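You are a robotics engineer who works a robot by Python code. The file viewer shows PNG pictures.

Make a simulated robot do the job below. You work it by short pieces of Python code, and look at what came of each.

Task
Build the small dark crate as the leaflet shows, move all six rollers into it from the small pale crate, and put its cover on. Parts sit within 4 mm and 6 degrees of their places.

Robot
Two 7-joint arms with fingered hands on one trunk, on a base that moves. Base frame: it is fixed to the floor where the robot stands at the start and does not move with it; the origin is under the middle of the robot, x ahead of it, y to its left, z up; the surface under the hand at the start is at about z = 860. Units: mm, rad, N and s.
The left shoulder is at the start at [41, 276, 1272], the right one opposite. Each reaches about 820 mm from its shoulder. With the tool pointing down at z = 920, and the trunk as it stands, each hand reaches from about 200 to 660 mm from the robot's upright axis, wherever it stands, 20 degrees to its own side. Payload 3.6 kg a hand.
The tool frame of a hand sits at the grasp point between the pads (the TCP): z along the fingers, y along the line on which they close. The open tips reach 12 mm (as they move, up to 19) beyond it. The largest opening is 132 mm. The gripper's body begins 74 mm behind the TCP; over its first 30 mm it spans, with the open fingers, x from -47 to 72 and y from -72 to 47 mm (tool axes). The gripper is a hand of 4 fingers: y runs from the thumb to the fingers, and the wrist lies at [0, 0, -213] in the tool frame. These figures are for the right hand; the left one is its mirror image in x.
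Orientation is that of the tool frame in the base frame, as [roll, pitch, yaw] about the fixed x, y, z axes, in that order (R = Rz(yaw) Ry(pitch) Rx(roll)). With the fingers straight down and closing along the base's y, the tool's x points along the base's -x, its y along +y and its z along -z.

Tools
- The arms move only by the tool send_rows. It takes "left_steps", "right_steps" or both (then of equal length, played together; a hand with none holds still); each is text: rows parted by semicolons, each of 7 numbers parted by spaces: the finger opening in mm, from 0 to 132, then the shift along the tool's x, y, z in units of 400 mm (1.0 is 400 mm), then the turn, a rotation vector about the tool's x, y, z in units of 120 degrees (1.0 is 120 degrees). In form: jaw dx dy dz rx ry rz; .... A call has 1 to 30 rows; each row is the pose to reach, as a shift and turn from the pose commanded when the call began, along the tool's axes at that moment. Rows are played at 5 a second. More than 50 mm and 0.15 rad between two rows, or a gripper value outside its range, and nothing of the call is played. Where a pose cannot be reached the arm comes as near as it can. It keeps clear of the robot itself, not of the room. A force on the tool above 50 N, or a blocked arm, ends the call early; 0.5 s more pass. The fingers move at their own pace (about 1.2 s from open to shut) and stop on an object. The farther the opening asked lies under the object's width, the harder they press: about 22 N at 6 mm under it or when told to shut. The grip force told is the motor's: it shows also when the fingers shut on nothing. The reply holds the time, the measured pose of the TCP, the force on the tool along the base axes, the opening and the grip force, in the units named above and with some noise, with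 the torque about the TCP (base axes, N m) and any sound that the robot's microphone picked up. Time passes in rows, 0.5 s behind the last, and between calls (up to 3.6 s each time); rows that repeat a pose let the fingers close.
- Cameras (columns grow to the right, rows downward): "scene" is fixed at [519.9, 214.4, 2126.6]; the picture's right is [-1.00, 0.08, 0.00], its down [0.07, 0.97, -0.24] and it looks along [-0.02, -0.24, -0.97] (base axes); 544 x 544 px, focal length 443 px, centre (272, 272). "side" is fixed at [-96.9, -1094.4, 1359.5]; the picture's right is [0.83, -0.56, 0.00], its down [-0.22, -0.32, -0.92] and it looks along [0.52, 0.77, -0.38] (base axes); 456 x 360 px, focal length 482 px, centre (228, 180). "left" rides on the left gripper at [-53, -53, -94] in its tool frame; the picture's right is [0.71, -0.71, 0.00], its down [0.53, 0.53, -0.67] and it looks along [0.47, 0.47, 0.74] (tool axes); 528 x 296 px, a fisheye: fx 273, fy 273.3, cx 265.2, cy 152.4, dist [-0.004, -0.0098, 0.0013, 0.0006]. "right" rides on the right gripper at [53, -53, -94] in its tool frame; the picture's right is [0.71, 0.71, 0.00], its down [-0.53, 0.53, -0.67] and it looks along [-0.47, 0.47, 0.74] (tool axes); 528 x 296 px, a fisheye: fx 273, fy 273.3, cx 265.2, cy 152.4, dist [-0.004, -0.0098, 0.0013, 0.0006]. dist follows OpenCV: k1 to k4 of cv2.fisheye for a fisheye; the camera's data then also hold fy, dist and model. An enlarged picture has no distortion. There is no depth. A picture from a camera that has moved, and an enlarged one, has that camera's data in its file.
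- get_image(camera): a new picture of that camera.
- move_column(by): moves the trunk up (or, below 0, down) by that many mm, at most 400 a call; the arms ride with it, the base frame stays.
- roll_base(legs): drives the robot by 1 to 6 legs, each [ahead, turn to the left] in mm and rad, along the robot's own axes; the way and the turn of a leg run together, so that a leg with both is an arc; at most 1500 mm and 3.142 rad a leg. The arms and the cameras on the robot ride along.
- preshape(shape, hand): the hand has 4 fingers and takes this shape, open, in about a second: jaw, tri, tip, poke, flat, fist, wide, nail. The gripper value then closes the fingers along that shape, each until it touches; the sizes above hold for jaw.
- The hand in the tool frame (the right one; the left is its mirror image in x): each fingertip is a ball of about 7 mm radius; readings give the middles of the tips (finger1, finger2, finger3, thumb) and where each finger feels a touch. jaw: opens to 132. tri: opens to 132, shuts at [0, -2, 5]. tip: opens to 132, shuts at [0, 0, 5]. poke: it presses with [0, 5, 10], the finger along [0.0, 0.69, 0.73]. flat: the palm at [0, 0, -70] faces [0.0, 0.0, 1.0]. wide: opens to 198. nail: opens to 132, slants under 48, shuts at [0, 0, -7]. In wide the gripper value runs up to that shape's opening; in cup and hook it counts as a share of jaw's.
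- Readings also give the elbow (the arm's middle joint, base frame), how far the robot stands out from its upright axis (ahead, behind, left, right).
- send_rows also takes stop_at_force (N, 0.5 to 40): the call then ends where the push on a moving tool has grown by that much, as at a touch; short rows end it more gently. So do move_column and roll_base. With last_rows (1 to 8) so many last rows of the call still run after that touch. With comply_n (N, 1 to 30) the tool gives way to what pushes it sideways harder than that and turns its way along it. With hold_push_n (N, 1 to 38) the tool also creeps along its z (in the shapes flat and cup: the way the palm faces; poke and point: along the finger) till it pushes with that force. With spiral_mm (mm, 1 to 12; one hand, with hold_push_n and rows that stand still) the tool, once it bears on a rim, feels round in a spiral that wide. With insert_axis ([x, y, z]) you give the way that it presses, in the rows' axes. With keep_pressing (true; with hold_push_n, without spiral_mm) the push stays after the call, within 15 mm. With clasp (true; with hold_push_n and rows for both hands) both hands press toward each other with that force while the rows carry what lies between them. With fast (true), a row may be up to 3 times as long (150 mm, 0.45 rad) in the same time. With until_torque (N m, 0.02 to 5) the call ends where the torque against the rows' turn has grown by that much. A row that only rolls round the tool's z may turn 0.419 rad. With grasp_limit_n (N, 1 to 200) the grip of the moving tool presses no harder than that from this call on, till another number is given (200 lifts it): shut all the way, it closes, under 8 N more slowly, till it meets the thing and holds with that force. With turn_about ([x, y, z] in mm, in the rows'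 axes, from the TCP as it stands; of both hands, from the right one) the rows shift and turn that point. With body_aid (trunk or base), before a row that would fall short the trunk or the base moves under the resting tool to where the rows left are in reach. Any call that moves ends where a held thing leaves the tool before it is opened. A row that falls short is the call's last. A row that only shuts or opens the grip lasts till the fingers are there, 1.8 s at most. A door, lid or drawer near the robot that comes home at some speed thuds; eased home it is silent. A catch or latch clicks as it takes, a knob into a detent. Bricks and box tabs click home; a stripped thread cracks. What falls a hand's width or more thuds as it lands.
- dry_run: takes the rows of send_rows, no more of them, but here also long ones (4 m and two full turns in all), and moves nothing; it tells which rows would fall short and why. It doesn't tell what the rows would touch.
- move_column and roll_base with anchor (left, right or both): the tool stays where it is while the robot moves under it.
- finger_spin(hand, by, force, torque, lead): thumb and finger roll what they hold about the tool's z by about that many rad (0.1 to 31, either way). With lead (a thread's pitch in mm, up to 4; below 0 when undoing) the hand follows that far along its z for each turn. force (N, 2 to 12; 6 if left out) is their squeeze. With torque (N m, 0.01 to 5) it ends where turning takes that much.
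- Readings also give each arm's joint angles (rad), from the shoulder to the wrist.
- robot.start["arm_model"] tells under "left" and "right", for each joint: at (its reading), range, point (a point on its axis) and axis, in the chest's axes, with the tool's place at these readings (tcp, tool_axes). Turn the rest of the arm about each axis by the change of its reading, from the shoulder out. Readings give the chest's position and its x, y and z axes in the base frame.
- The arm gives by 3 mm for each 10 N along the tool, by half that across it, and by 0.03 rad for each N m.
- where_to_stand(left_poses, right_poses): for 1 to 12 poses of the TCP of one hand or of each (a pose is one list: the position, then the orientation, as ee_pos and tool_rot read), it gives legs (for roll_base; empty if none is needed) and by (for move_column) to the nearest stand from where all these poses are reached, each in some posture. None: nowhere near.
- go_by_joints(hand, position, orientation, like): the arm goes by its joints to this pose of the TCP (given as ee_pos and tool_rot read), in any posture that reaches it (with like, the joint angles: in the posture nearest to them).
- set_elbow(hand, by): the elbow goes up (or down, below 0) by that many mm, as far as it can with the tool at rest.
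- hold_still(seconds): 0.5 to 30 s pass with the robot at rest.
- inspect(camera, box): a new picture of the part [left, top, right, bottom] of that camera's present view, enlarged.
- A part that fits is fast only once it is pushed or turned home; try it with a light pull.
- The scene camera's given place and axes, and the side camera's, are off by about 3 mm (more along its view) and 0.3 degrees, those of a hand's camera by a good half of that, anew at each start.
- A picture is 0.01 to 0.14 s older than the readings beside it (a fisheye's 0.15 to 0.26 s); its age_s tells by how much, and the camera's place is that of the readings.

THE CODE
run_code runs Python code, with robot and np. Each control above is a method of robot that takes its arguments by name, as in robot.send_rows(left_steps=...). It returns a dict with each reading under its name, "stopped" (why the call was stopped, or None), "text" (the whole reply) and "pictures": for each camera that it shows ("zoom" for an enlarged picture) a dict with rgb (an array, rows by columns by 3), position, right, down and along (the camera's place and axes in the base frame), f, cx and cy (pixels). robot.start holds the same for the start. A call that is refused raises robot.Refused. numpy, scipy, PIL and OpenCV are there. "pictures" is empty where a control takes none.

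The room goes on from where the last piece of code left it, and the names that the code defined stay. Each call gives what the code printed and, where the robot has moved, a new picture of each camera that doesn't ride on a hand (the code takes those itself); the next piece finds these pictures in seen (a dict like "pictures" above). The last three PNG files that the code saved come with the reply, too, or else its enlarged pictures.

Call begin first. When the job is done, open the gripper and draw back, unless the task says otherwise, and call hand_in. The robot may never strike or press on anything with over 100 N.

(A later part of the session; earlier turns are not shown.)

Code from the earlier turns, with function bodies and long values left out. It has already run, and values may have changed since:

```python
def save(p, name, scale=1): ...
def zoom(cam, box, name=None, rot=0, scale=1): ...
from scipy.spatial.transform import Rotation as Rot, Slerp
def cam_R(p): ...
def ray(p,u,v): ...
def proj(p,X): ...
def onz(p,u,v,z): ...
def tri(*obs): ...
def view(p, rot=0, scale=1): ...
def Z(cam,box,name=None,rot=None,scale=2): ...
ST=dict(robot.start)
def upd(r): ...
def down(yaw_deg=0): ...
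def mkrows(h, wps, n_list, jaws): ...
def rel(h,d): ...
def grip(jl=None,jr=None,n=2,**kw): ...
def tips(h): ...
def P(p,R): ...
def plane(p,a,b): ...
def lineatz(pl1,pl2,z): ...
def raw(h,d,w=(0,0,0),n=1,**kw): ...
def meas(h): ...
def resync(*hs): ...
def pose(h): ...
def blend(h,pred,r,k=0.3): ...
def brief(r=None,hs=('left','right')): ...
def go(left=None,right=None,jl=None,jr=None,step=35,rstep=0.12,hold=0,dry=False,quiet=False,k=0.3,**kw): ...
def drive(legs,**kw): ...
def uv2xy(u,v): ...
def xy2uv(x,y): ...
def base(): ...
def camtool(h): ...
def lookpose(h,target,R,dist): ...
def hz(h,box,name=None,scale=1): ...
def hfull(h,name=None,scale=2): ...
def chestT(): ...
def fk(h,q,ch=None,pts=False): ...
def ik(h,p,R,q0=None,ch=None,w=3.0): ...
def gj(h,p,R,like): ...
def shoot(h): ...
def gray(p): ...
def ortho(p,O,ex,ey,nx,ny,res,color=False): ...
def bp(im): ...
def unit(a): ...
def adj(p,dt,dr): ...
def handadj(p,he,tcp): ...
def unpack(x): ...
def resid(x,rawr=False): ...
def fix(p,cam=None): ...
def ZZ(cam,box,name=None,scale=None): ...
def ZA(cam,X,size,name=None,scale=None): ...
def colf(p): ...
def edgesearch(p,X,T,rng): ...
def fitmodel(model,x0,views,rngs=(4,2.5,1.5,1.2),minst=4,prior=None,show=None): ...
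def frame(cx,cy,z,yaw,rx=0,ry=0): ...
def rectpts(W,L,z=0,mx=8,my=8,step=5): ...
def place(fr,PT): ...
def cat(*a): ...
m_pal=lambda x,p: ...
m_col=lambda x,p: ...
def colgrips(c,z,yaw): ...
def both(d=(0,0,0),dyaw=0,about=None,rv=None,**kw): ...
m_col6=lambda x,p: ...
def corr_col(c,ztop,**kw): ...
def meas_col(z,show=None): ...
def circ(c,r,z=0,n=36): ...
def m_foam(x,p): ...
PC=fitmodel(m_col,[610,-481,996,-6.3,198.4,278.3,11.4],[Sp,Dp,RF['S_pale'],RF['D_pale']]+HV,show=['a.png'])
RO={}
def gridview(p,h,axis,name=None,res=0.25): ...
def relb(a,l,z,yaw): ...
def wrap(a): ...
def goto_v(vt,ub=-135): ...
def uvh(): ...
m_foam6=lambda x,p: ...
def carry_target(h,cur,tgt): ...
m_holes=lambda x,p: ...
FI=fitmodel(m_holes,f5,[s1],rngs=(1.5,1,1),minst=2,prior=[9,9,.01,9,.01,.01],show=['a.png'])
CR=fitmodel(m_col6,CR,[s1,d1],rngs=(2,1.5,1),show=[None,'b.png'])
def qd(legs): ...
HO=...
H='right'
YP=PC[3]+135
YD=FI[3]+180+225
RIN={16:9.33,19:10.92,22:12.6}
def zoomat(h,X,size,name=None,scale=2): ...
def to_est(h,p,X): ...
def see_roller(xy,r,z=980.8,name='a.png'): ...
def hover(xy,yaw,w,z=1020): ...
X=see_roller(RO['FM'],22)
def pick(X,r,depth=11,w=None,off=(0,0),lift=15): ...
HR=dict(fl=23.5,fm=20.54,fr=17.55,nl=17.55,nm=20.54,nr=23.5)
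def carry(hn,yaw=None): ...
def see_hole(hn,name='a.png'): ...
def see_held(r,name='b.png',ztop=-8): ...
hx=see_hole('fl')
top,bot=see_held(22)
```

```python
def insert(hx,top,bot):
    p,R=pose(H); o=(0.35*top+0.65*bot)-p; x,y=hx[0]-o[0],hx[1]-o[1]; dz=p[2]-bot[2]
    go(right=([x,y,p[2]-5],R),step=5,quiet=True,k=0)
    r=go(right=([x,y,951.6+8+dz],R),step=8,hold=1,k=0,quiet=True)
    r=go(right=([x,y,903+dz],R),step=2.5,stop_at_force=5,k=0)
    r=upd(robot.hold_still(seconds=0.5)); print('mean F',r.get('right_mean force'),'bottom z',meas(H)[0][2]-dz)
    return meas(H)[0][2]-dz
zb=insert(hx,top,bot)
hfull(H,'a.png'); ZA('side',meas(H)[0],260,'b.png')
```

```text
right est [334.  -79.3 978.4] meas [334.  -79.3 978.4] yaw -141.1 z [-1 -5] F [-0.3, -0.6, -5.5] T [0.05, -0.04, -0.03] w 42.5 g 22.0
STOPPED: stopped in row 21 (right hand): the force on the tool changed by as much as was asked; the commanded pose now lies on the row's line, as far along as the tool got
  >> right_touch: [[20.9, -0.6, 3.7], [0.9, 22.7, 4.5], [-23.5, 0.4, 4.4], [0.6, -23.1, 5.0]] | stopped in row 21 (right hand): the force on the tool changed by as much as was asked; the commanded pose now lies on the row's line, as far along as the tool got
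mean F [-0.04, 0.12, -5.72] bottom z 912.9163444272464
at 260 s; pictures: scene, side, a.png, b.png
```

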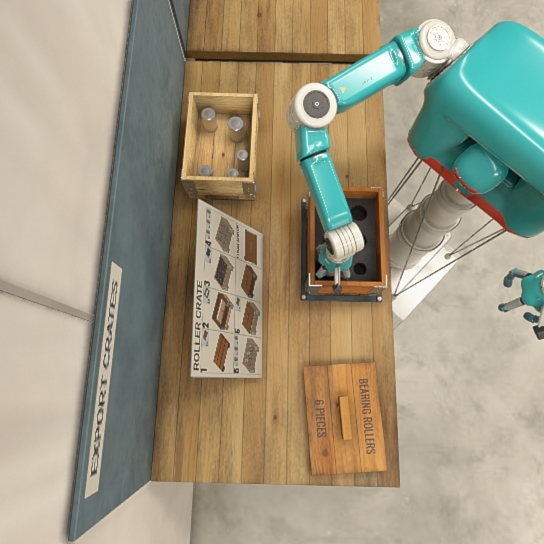

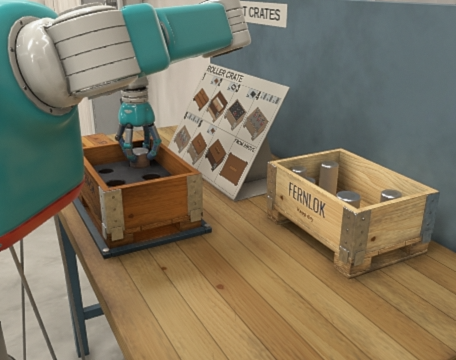

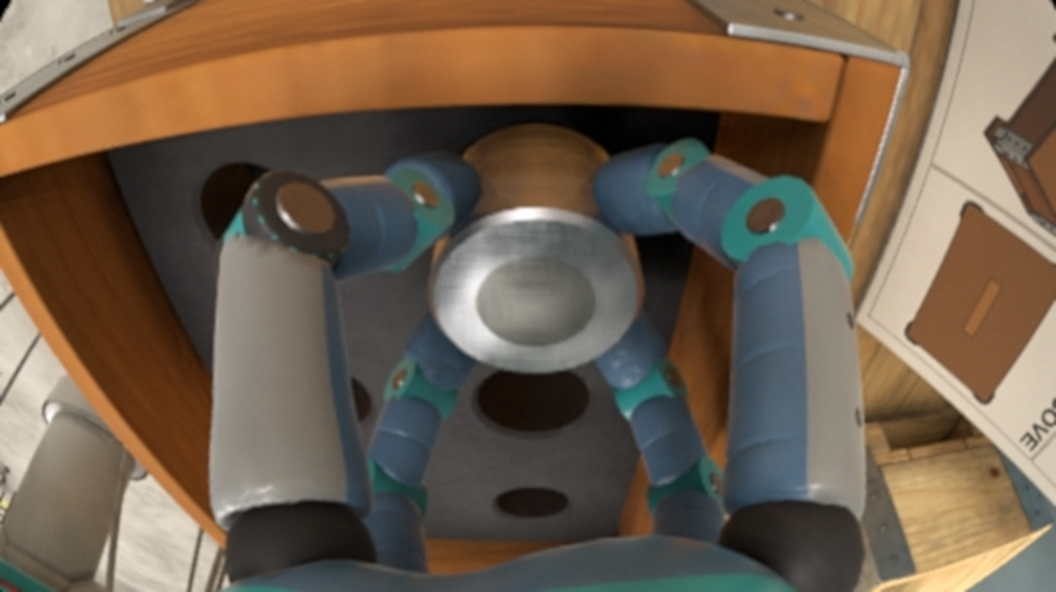

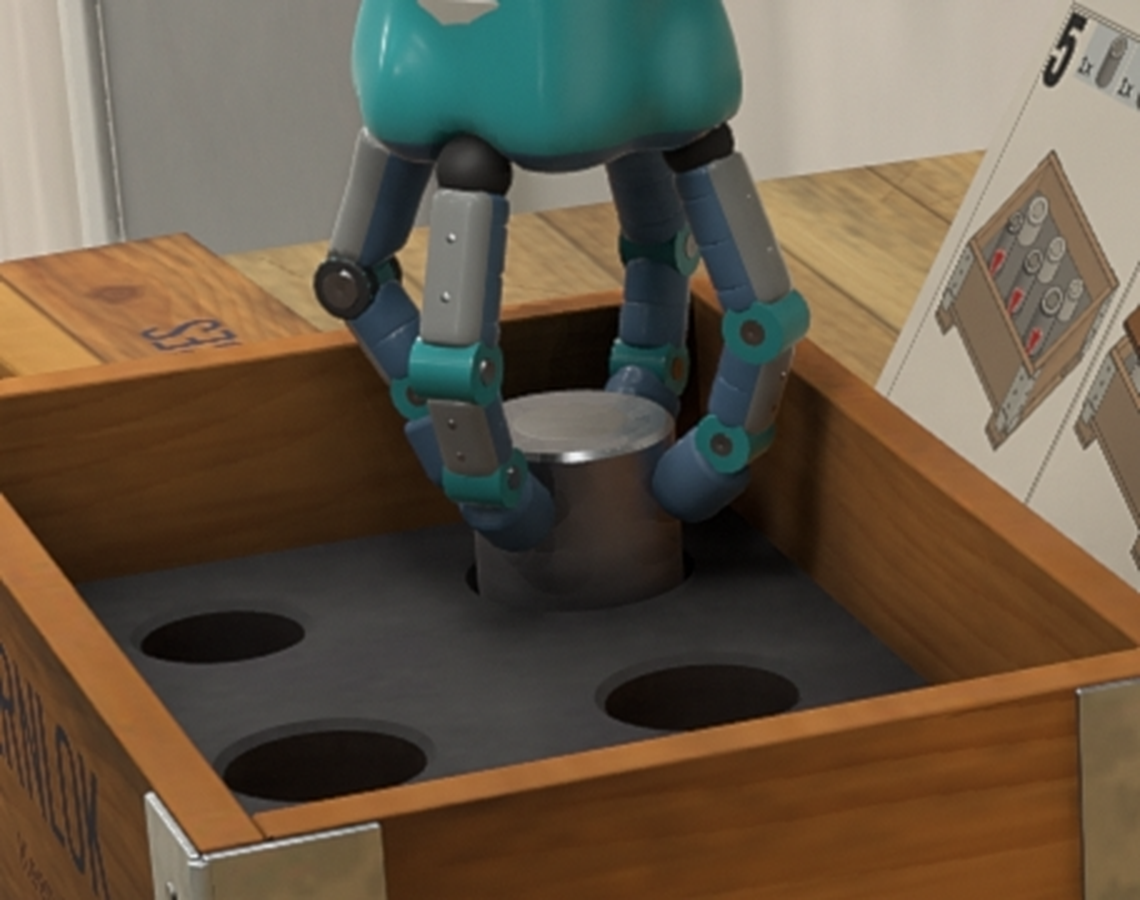

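```python
def release(r,extra=6):
    for i in range(3):
        F=upd(robot.hold_still(seconds=0.5))['right_mean force'][2]
        if F>-1.5: break
        go(right=rel(H,(0,0,max(F*0.3,-2))),k=0,quiet=True,hold=1)
    print('F',F)
    grip(jr=2*r+extra,n=3)
    rr=go(right=rel(H,(0,0,25)),step=4,stop_at_force=3)
    if rr['stopped']: return False
    go(right=rel(H,(0,0,1040-pose(H)[0][2])),step=15,quiet=True); return True
if release(22):
    X=see_roller(HO['fl'],22,z=986.5)
    hover(RO['FR'],PC[3]+225,48)
    X=see_roller(RO['FR'],19,name='b.png')
    ZA('scene',[CR[0],CR[1],970],340,'c.png')
```

```text
F -0.93
right est [334.   -79.3  975.66] meas [332.  -78.7 977.4] yaw -141.2 z [-5 -6] F [-0.6, -0.5, -0.4] T [0.02, -0.01, 0.0] w 50.6 g 0.1
  >> left_mean force: [0.15, 0.08, -0.17] | right_mean force: [0.13, 0.01, -1.0]
right est [ 334.12  -78.58 1000.49] meas [ 334.4  -76.9 1000.1] yaw -141.2 z [-7 -5] F [-0.1, -0.6, -0.3] T [-0.01, 0.03, -0.02] w 51.6 g 0.0
fit [333.02 -78.73 986.49] n 51 med 0.07 inl 1.00
fit [333.01 -78.78 986.46] n 99 med 0.04 inl 0.99
roller at [334.09 -79.97 986.88] vs [333.27 -77.84]
right est [ 643.11 -562.74 1019.91] meas [ 643.  -562.3 1019.7] yaw -141.4 z [4 3] F [-0.2, 0.0, 0.5] T [-0.01, 0.03, 0.0] w 45.9 g 0.0
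fit [ 643.61 -562.92  980.8 ] n 49 med 0.01 inl 0.88
fit [ 643.59 -563.06  980.79] n 90 med 0.09 inl 0.92
roller at [ 643.6  -563.59  981.  ] vs [ 643.16 -562.92]
at 275 s; pictures: scene, side, a.png, b.png, c.png
```

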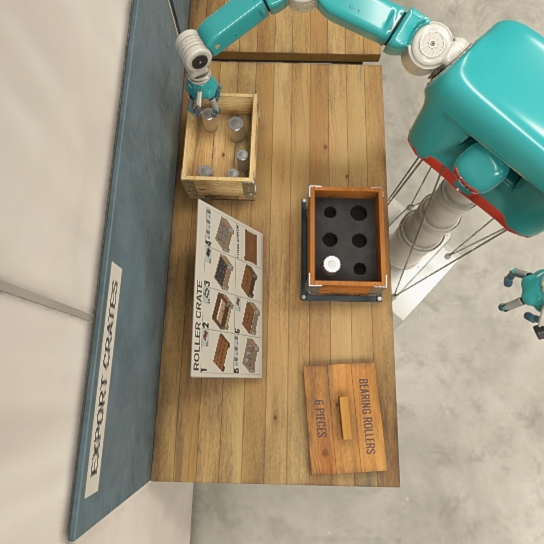

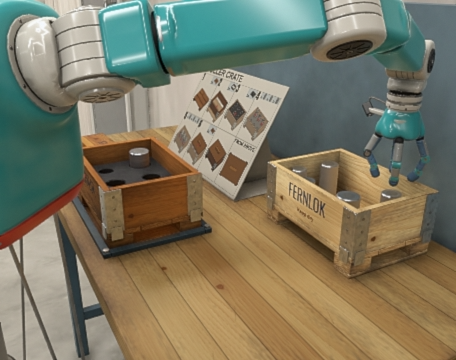

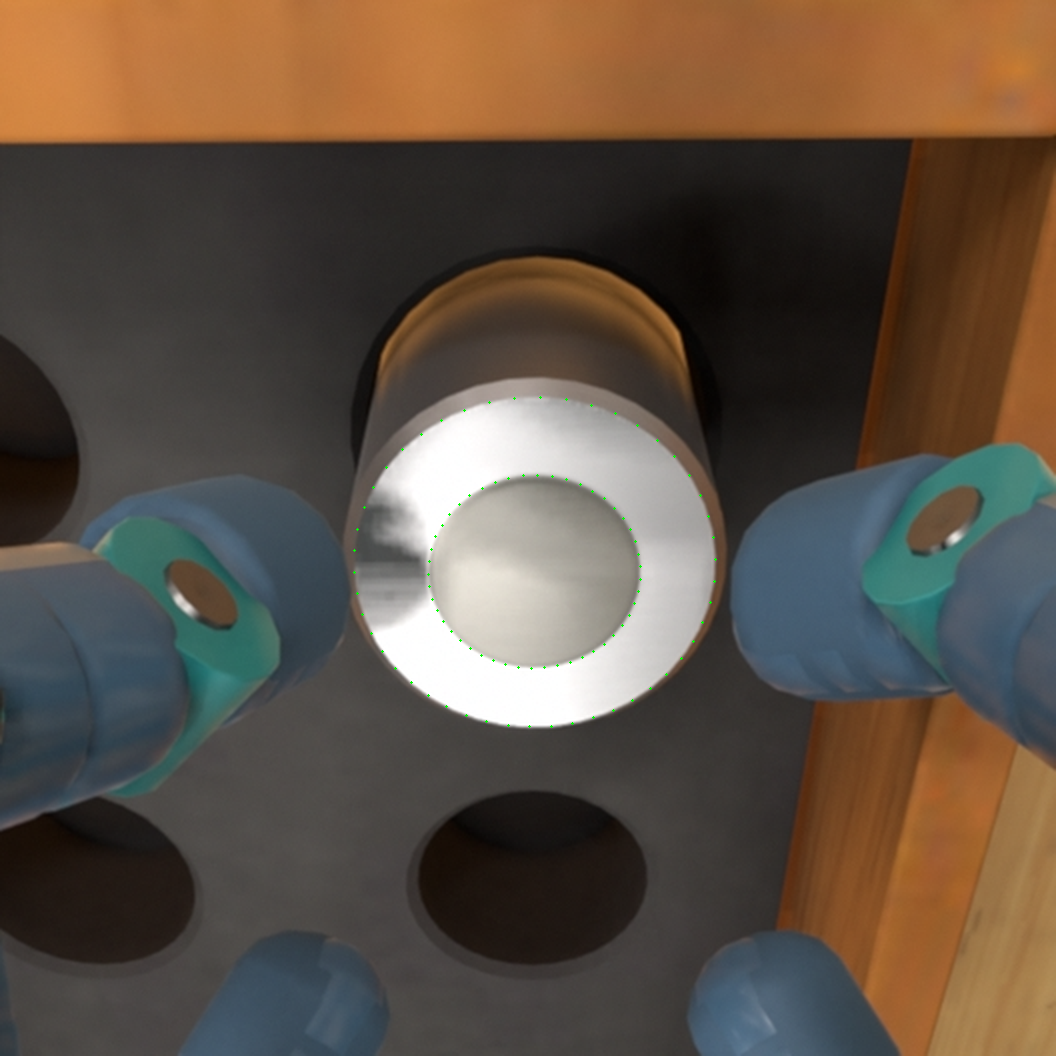

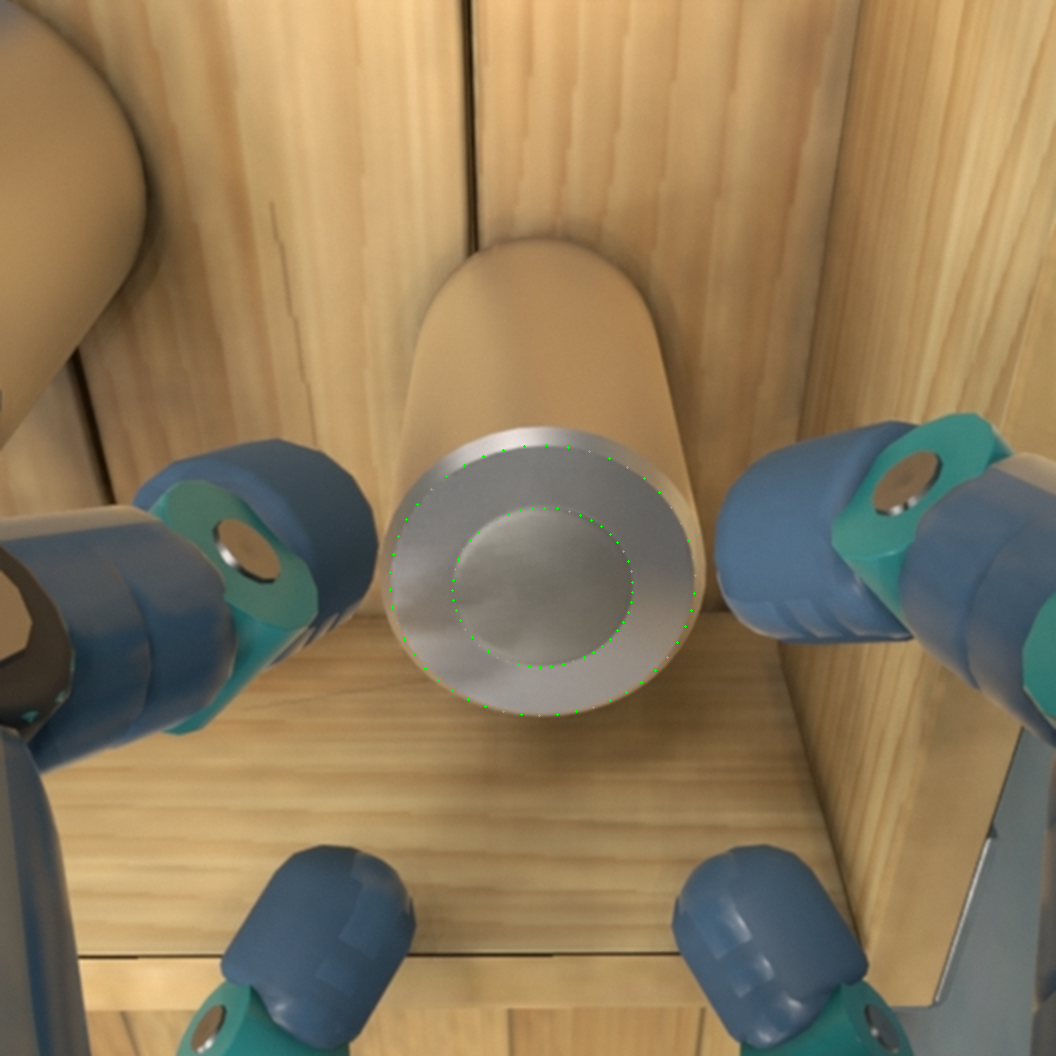

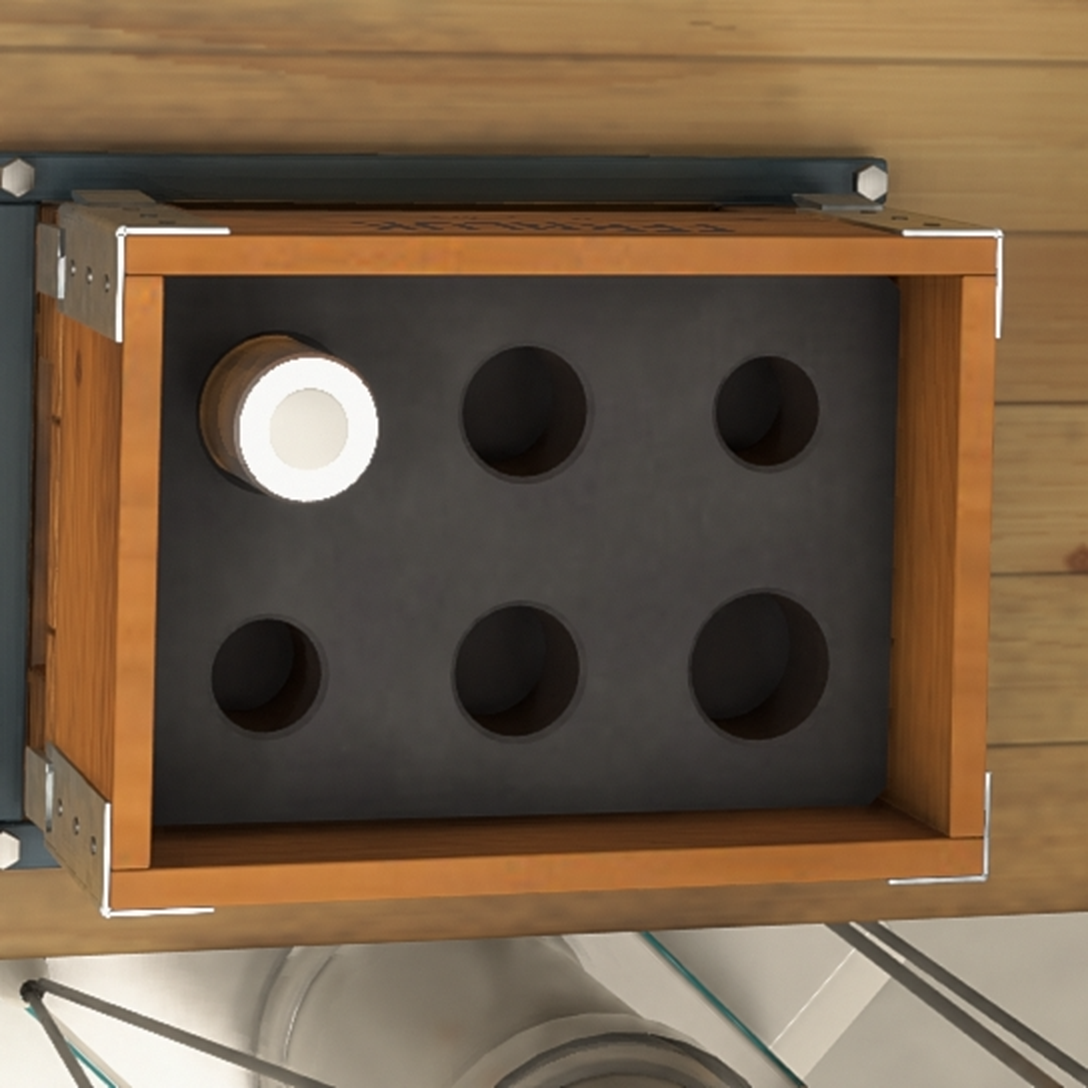

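```python
ok=pick(X,19,depth=11,off=(-1.0,0.3))
if ok and ST['right_mean force'][2]<-4:
    carry('fm'); hx=see_hole('fm'); top,bot=see_held(19,ztop=-7)
else: hfull(H,'a.png')
```

```text
right est [ 642.6  -563.29  974.  ] meas [ 644.5 -564.   973.7] yaw -141.4 z [4 3] F [-0.3, -0.8, 0.6] T [0.01, -0.02, -0.01] w 45.9 g 0.0
right est [ 642.6  -563.29  974.  ] meas [ 644.7 -564.2  973.5] yaw -141.4 z [2 2] F [-0.1, 1.1, -0.4] T [-0.04, 0.04, 0.01] w 33.6 g 22.2
  >> left_mean force: [-0.06, -0.12, -0.16] | right_mean force: [-0.38, 0.64, -0.02] | right_touch: [[18.9, 1.0, 4.7], [-1.1, 20.2, 4.7], [-20.9, 0.4, 5.5], [0.1, -20.2, 4.3]]
[[23.0, 0.0, 4.9], [-0.1, 23.8, 4.6], [-23.9, 0.0, 4.9], [0.1, -23.2, 4.7]]
right est [ 642.6  -563.29  989.  ] meas [ 644.4 -564.4  988.2] yaw -141.4 z [4 3] F [0.2, -0.2, -7.3] T [-0.01, 0.0, 0.03] w 33.6 g 22.0
  >> left_mean force: [-0.18, 0.07, 0.07] | right_mean force: [0.0, 0.05, -7.42] | right_touch: [[18.8, 0.8, 5.1], [-1.9, 19.8, 5.0], [-20.5, -0.5, 4.9], [0.0, -20.2, 5.3]]
right est [ 324.55 -159.08 1074.52] meas [ 324.  -159.3 1073.4] yaw -141.0 z [ 5 -1] F [-0.5, 0.2, -6.9] T [0.0, 0.01, 0.01] w 33.4 g 22.1
  >> left_mean force: [0.19, 0.04, 0.19] | right_mean force: [-0.02, 0.37, -7.27] | right_touch: [[19.9, 0.1, 4.7], [0.3, 19.6, 5.2], [-19.8, -0.3, 4.8], [-0.2, -20.7, 4.4]]
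fit [ 323.84 -159.24  950.3     1.93    1.48] n 91 med 0.04 inl 0.98
score 78 hole at [ 323.99 -158.94  951.42] vs [ 324.79 -158.98  950.3 ]
fit [ 324.67 -158.94 1081.5     0.29    0.17] n 128 med 0.04 inl 0.97
held top [0.7  0.36 8.1 ] bottom [  0.24   0.78 -66.19]
at 291 s; pictures: scene, side, a.png, b.png
```

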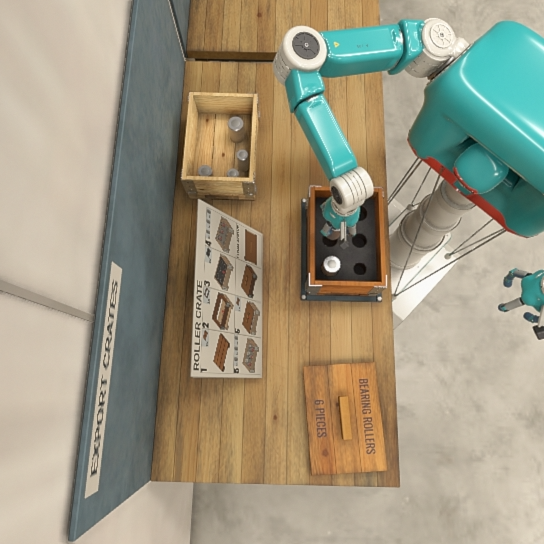

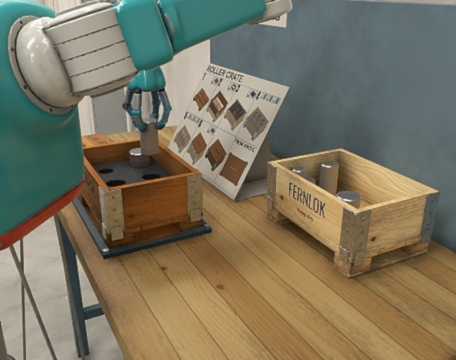

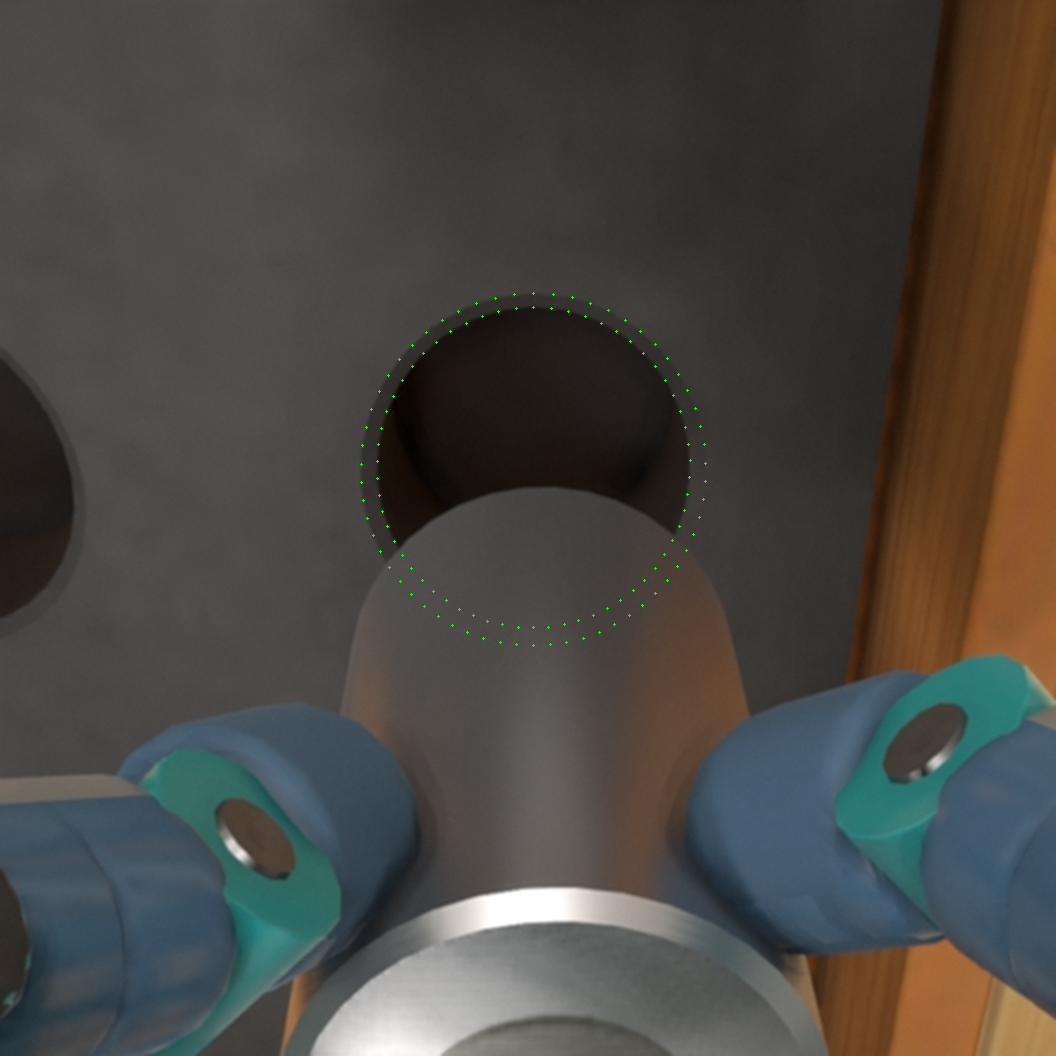

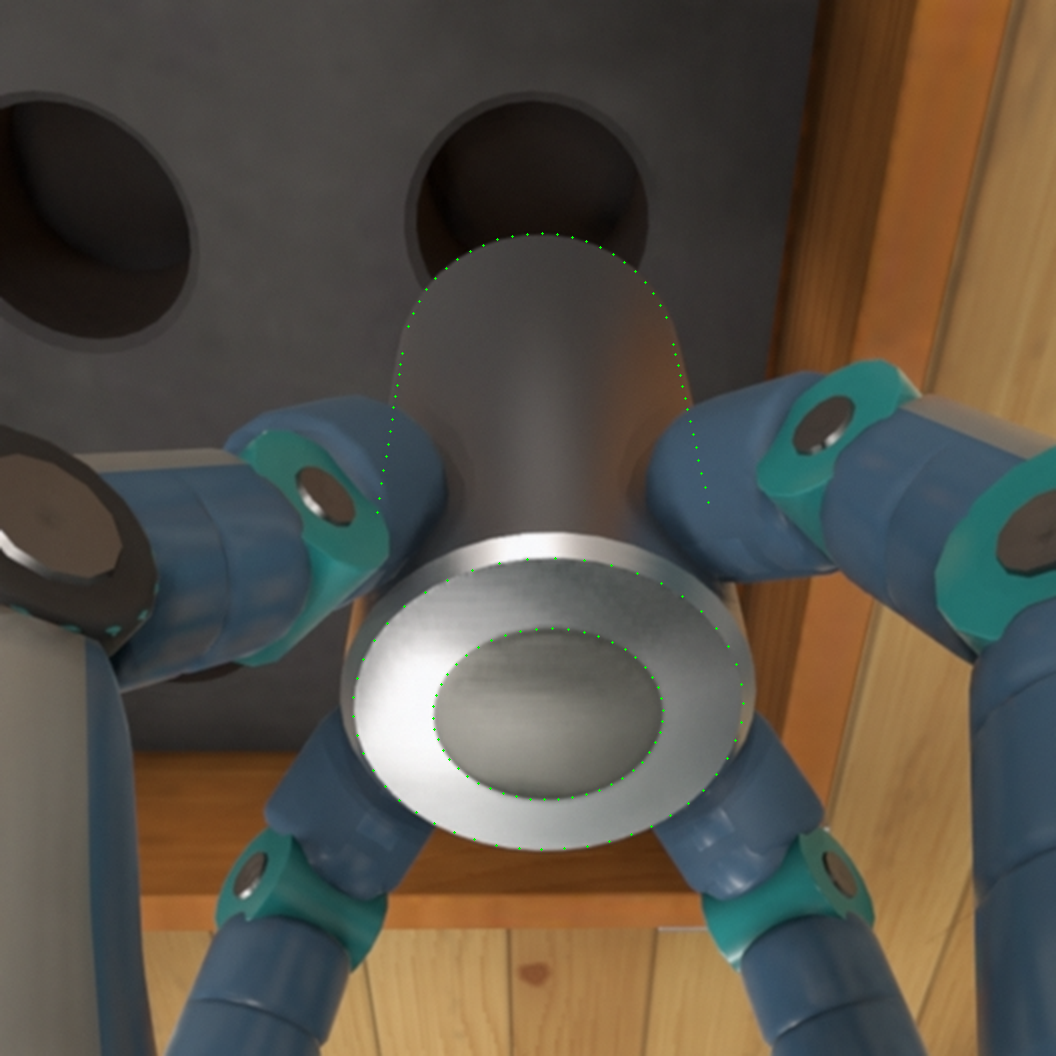

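```python
zb=insert(hx,top,bot)
if zb<915 and release(19):
    hover(RO['NM'],PC[3]+180,48,z=1060)
    upd(robot.preshape(shape='tip',hand=H)); grip(jr=45,n=3)
    go(right=([RO['NM'][0],RO['NM'][1],1020],down(PC[3]+180)),step=15,hold=1)
    X=see_roller(RO['NM'],16,name='b.png')
    ZA('scene',[CR[0],CR[1],970],340,'a.png'); ZA('side',meas(H)[0],330,'c.png')
else: hfull(H,'a.png')
```

```text
right est [ 323.2 -159.8  977.4] meas [ 323.2 -159.8  977.4] yaw -141.0 z [4 0] F [0.6, -0.2, -5.9] T [0.04, -0.01, -0.01] w 33.7 g 22.0
STOPPED: stopped in row 22 (right hand): the force on the tool changed by as much as was asked; the commanded pose now lies on the row's line, as far along as the tool got
  >> right_touch: [[19.4, -0.1, 5.5], [-0.1, 19.9, 4.8], [-20.4, -0.3, 4.6], [-0.1, -19.7, 5.1]] | stopped in row 22 (right hand): the force on the tool changed by as much as was asked; the commanded pose now lies on the row's line, as far along as the tool got
mean F [0.06, 0.1, -5.04] bottom z 911.2053883629594
F -1.11
right est [ 323.2  -159.8   975.72] meas [ 322.8 -159.9  977.1] yaw -141.0 z [ 5 -1] F [0.2, 0.2, 0.0] T [0.0, 0.01, -0.01] w 44.7 g 0.1
  >> left_mean force: [0.11, 0.15, -0.13] | right_mean force: [0.12, -0.38, -0.24]
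right est [ 323.74 -159.59 1000.95] meas [ 325.  -159.1 1001.5] yaw -141.0 z [6 0] F [0.1, -0.4, -0.1] T [-0.03, 0.0, 0.01] w 44.8 g 0.0
right est [ 552.6  -422.61 1059.58] meas [ 554.4 -422.1 1058.6] yaw 173.6 z [-6  2] F [-0.4, -0.2, 0.0] T [0.01, 0.0, 0.01] w 48.7 g 0.0
right est [ 552.6  -422.61 1059.58] meas [ 554.5 -422.6 1058.3] yaw 173.6 z [-6  2] F [-0.1, -0.6, 0.1] T [0.01, -0.04, 0.01] w 45.9 g 0.1
  >> left_mean force: [0.04, -0.04, 0.05] | right_mean force: [-0.01, 0.08, -0.04]
right est [ 552.39 -422.88 1019.37] meas [ 553.7 -423.  1017.9] yaw 173.5 z [ 4 -1] F [0.2, 0.0, -0.4] T [0.0, -0.01, 0.02] w 46.2 g 0.0
fit [ 551.9  -422.91  980.79] n 45 med 0.10 inl 1.00
fit [ 551.87 -422.94  980.77] n 93 med 0.05 inl 1.00
roller at [ 550.46 -422.79  982.24] vs [ 551.82 -422.82]
at 316 s; pictures: scene, side, b.png, a.png, c.png
```

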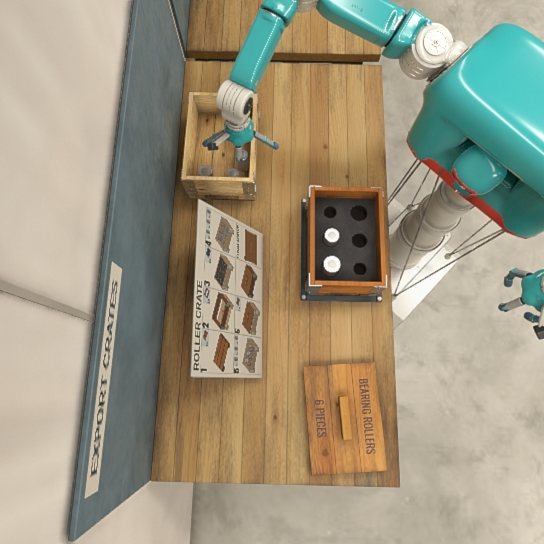

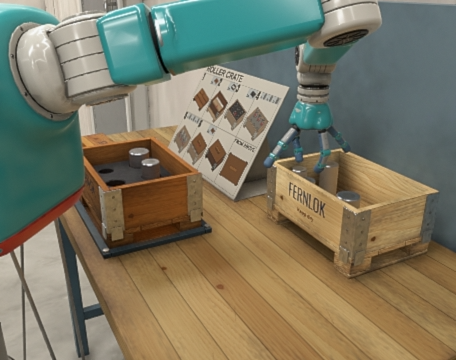

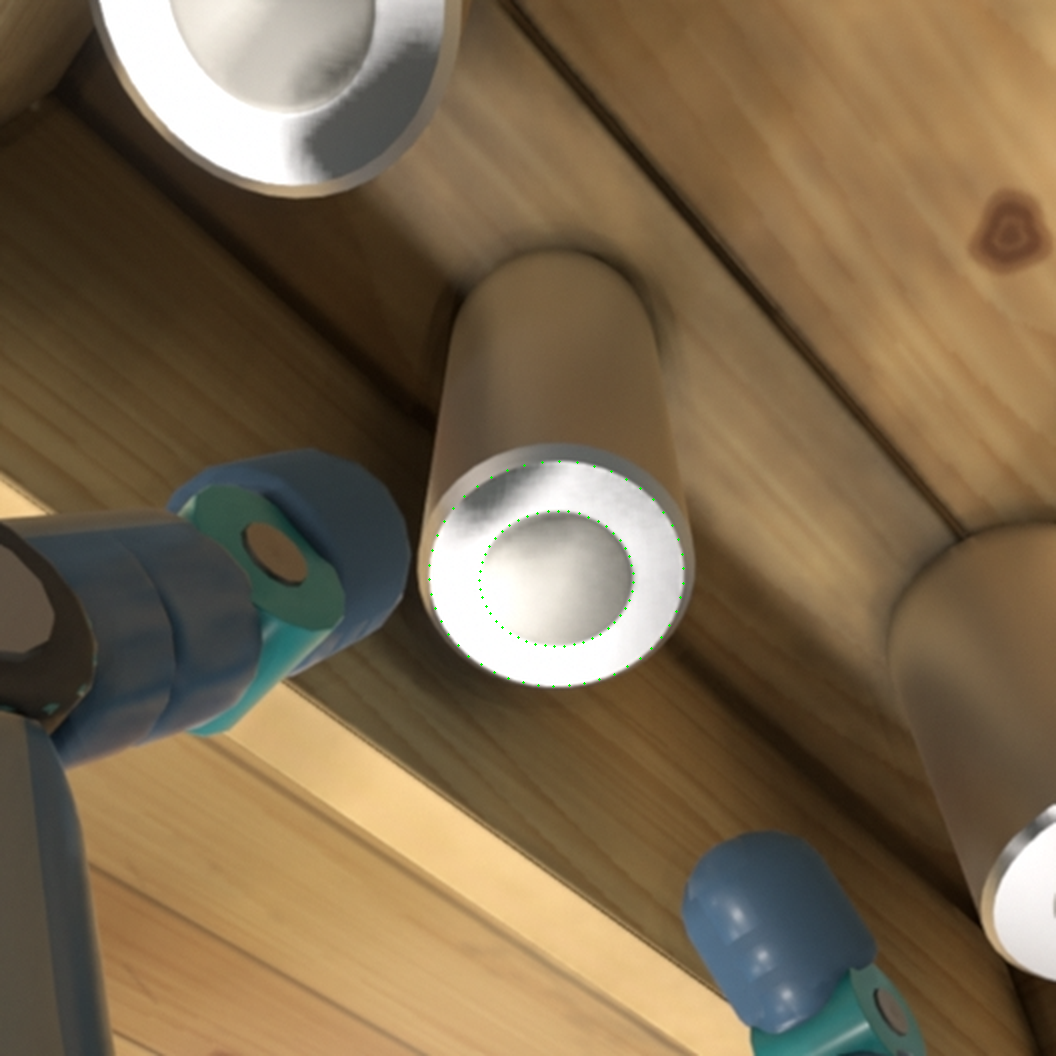

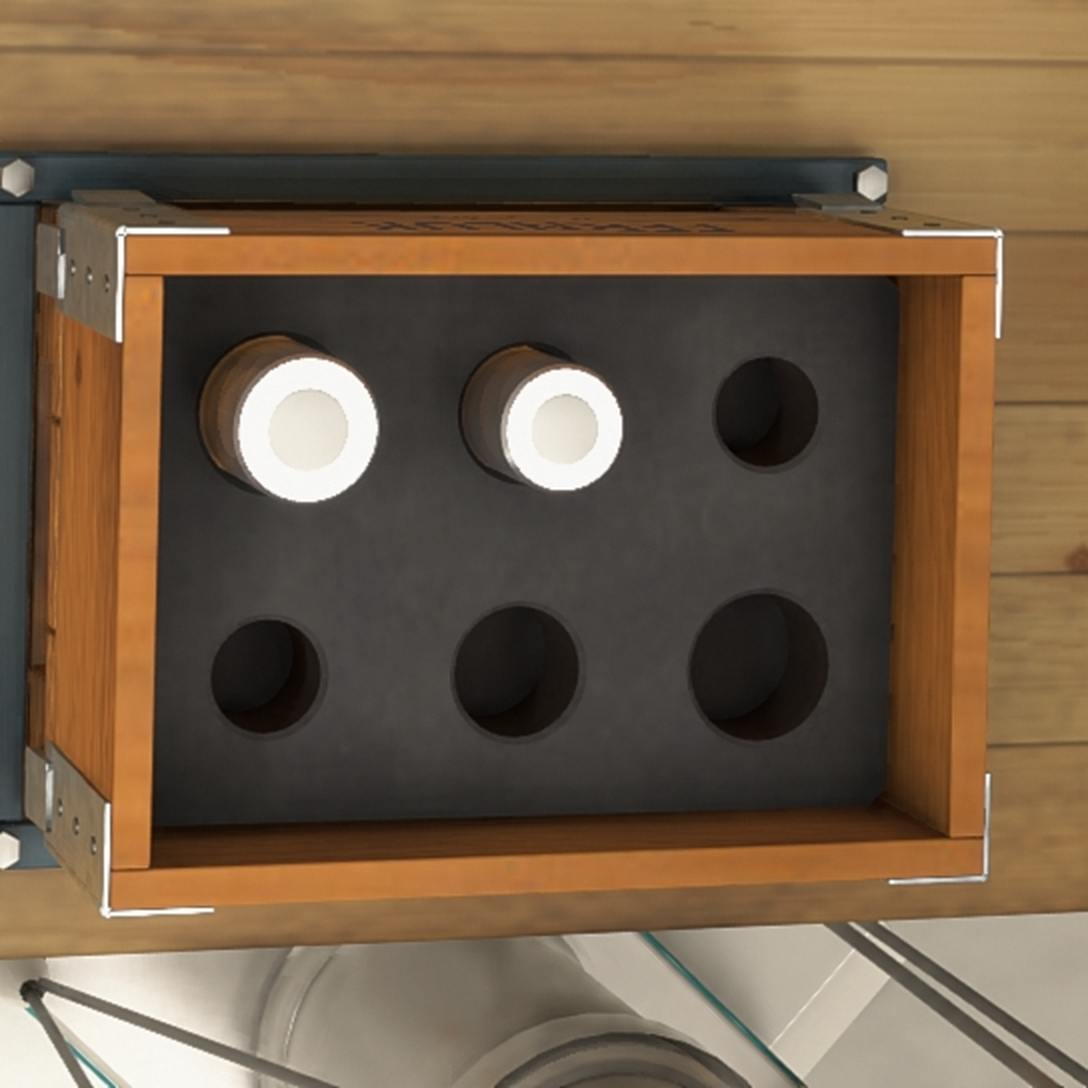

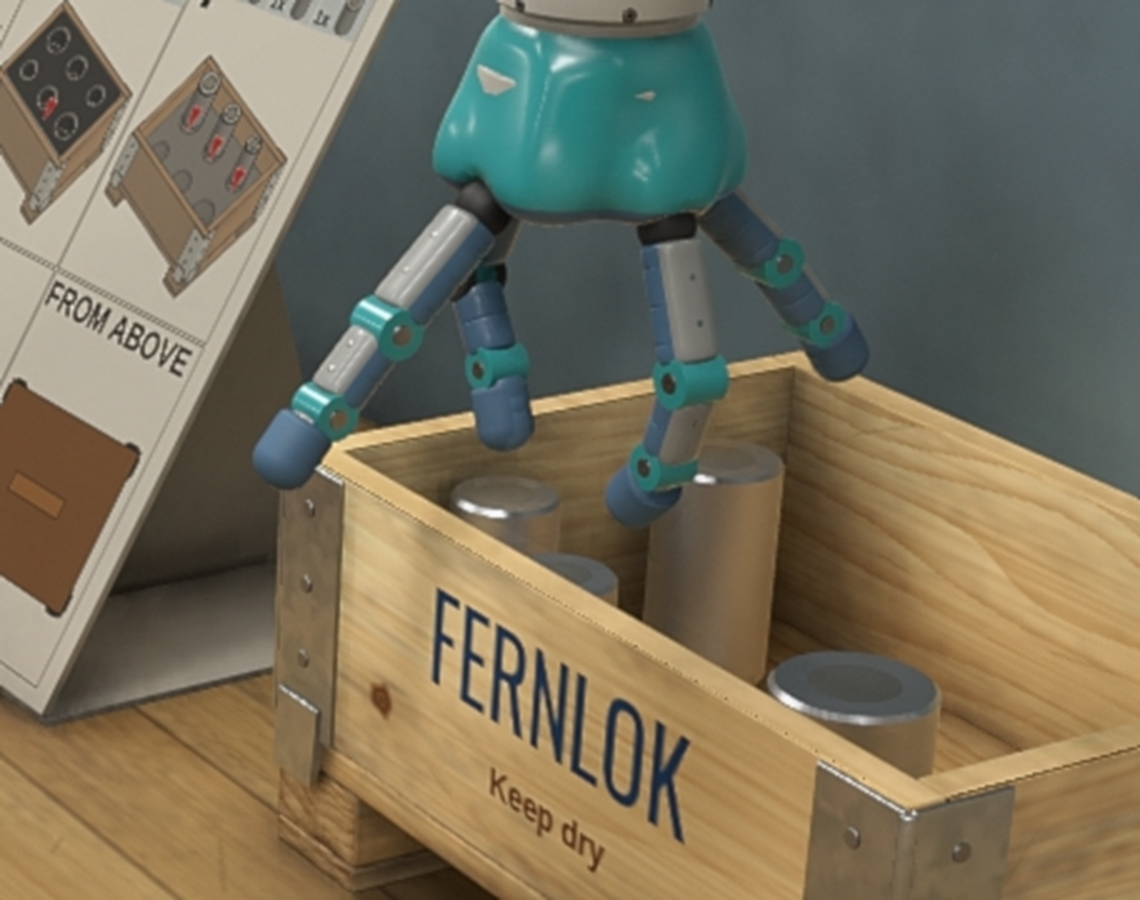

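```python
X[2]=981.3
ok=pick(X,16,depth=11,lift=7)
hfull(H,'a.png'); ZA('side',meas(H)[0],260,'b.png')
```

```text
right est [ 550.46 -422.79  974.3 ] meas [ 549.6 -422.7  974.7] yaw 173.5 z [ 2 -1] F [0.0, 0.2, -0.4] T [0.0, -0.01, -0.03] w 46.2 g 0.1
right est [ 550.46 -422.79  974.3 ] meas [ 550.6 -422.9  973.6] yaw 173.5 z [ 2 -1] F [-0.9, -0.2, 0.4] T [-0.01, 0.01, -0.02] w 31.3 g 21.5
  >> left_mean force: [-0.05, 0.06, 0.03] | right_mean force: [-0.48, -0.52, 0.13] | right_touch: [-, [1.3, 15.6, 4.8], -, [0.8, -16.8, 4.0]]
[[75.9, 0.3, 3.6], [0.9, 19.6, 3.7], [-82.4, 0.2, 1.8], [0.3, -19.8, 4.6]]
right est [ 550.46 -422.79  981.3 ] meas [ 551.8 -423.   983.3] yaw 173.5 z [ 2 -1] F [-0.4, -0.8, -5.4] T [0.01, 0.02, -0.02] w 31.0 g 21.8
  >> left_mean force: [0.2, 0.03, 0.07] | right_mean force: [0.3, -0.08, -5.12] | right_touch: [-, [0.5, 16.0, 4.1], -, [1.1, -17.0, 4.1]]
at 323 s; pictures: scene, side, a.png, b.png
```

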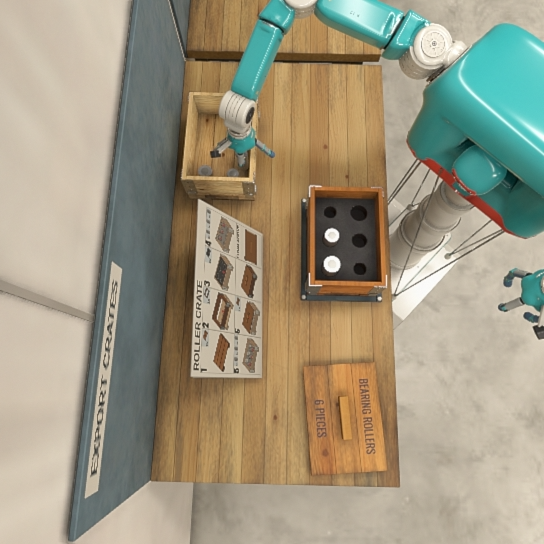

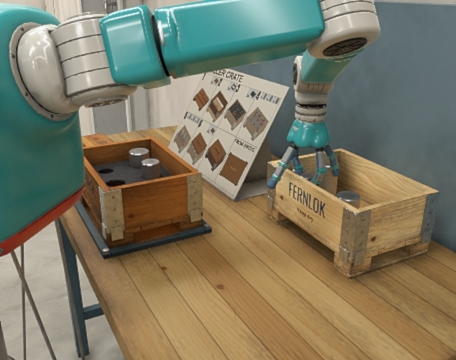

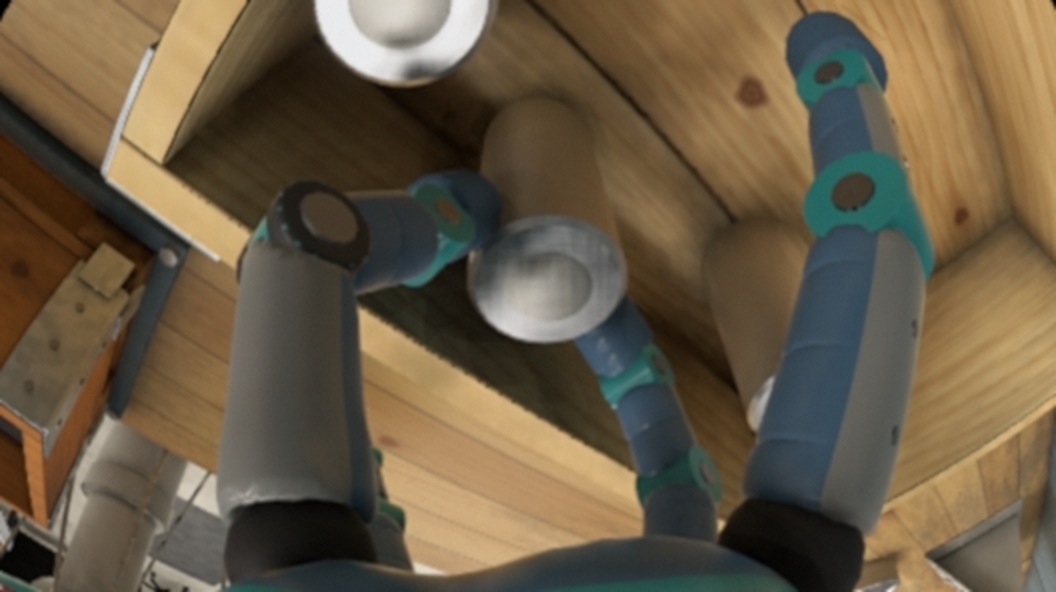

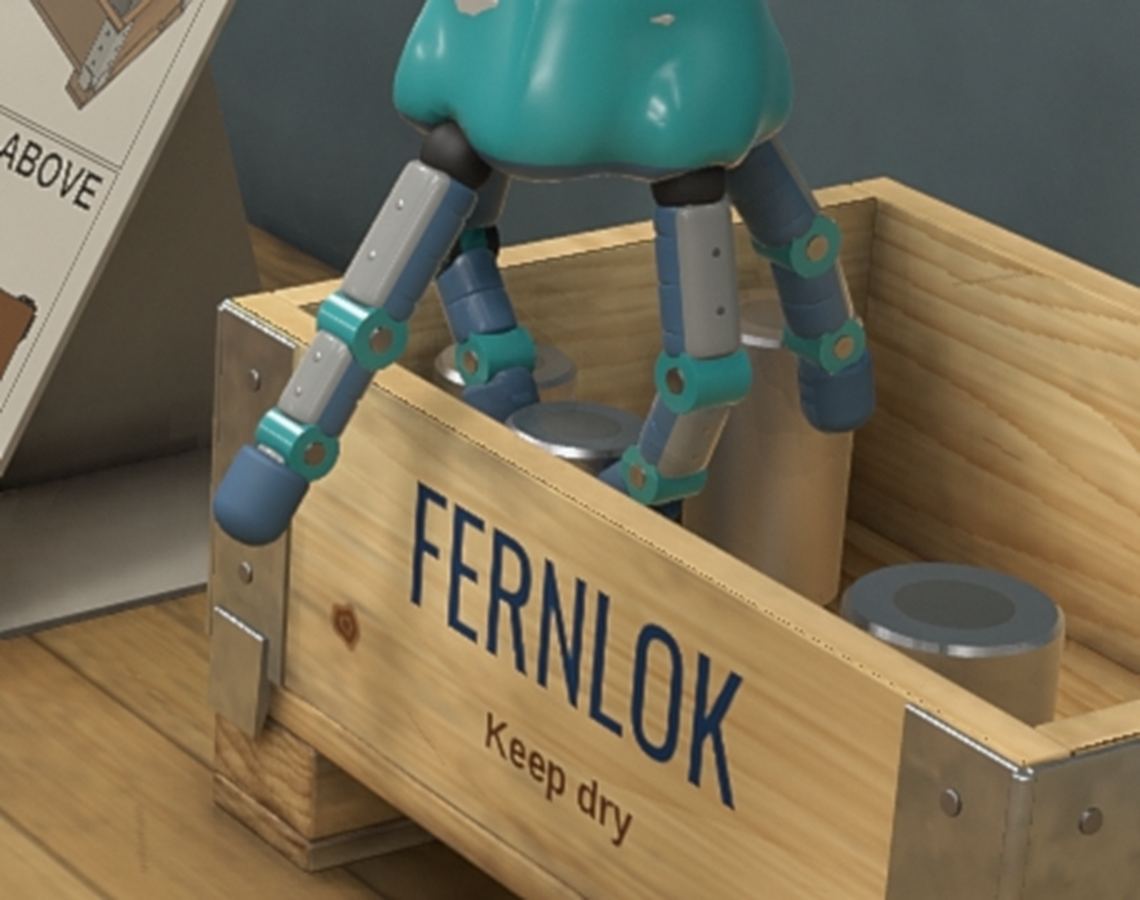

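```python
frP=frame(*PC[:4])
def pcw(a,b): return (frP[0]+frP[1].apply([a,b,0]))[:2]
def shift_to(a,b,yaw,r,zgrip):
    p,R=pose(H); c=pcw(a,b)
    go(right=([p[0],p[1],1020],R),step=8,k=0,quiet=True)
    go(right=([c[0],c[1],1020],down(yaw)),step=10,rstep=0.09,hold=4)
    top,bot=see_held(r,ztop=-7)
    if np.hypot(*(top-bot)[:2])>4: print('tilted'); return False
    go(right=([c[0],c[1],zgrip+6],down(yaw)),step=6,k=0,quiet=True,stop_at_force=4)
    rr=go(right=([c[0],c[1],zgrip-5],down(yaw)),step=1.5,k=0,stop_at_force=3.5)
    return True
ok=shift_to(0,0,PC[3]+270,16,974.3)
print(ST['right_fingertips']); ZA('side',meas(H)[0],300,'a.png')
```

```text
right est [ 609.27 -478.5  1020.18] meas [ 609.3 -478.2 1020.6] yaw -96.6 z [-4 -8] F [-1.0, -0.3, -5.5] T [0.0, 0.04, 0.02] w 31.0 g 21.5
  >> left_mean force: [0.05, 0.02, -0.05] | right_mean force: [0.11, -0.04, -5.29] | right_touch: [-, [0.9, 16.1, 4.6], -, [1.2, -16.7, 3.6]]
fit [ 606.36 -476.04 1031.8     1.53   -1.67] n 90 med 0.16 inl 0.88
held top [-2.98  2.1  11.2 ] bottom [ -0.58   4.48 -63.02]
right est [ 610.5 -478.2  973.2] meas [ 610.5 -478.2  973.2] yaw -96.3 z [-2 -2] F [-0.1, 0.0, -2.6] T [-0.02, 0.02, 0.03] w 31.2 g 22.1
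STOPPED: stopped in row 7 (right hand): the force on the tool changed by as much as was asked; the commanded pose now lies on the row's line, as far along as the tool got
  >> right_touch: [-, [1.6, 17.4, 4.6], -, [0.6, -16.4, 3.5]] | stopped in row 7 (right hand): the force on the tool changed by as much as was asked; the commanded pose now lies on the row's line, as far along as the tool got
[[75.9, 0.3, 3.6], [0.7, 20.0, 3.7], [-81.5, -1.2, 2.1], [0.3, -19.8, 4.6]]
at 334 s; pictures: scene, side, b.png, a.png
```

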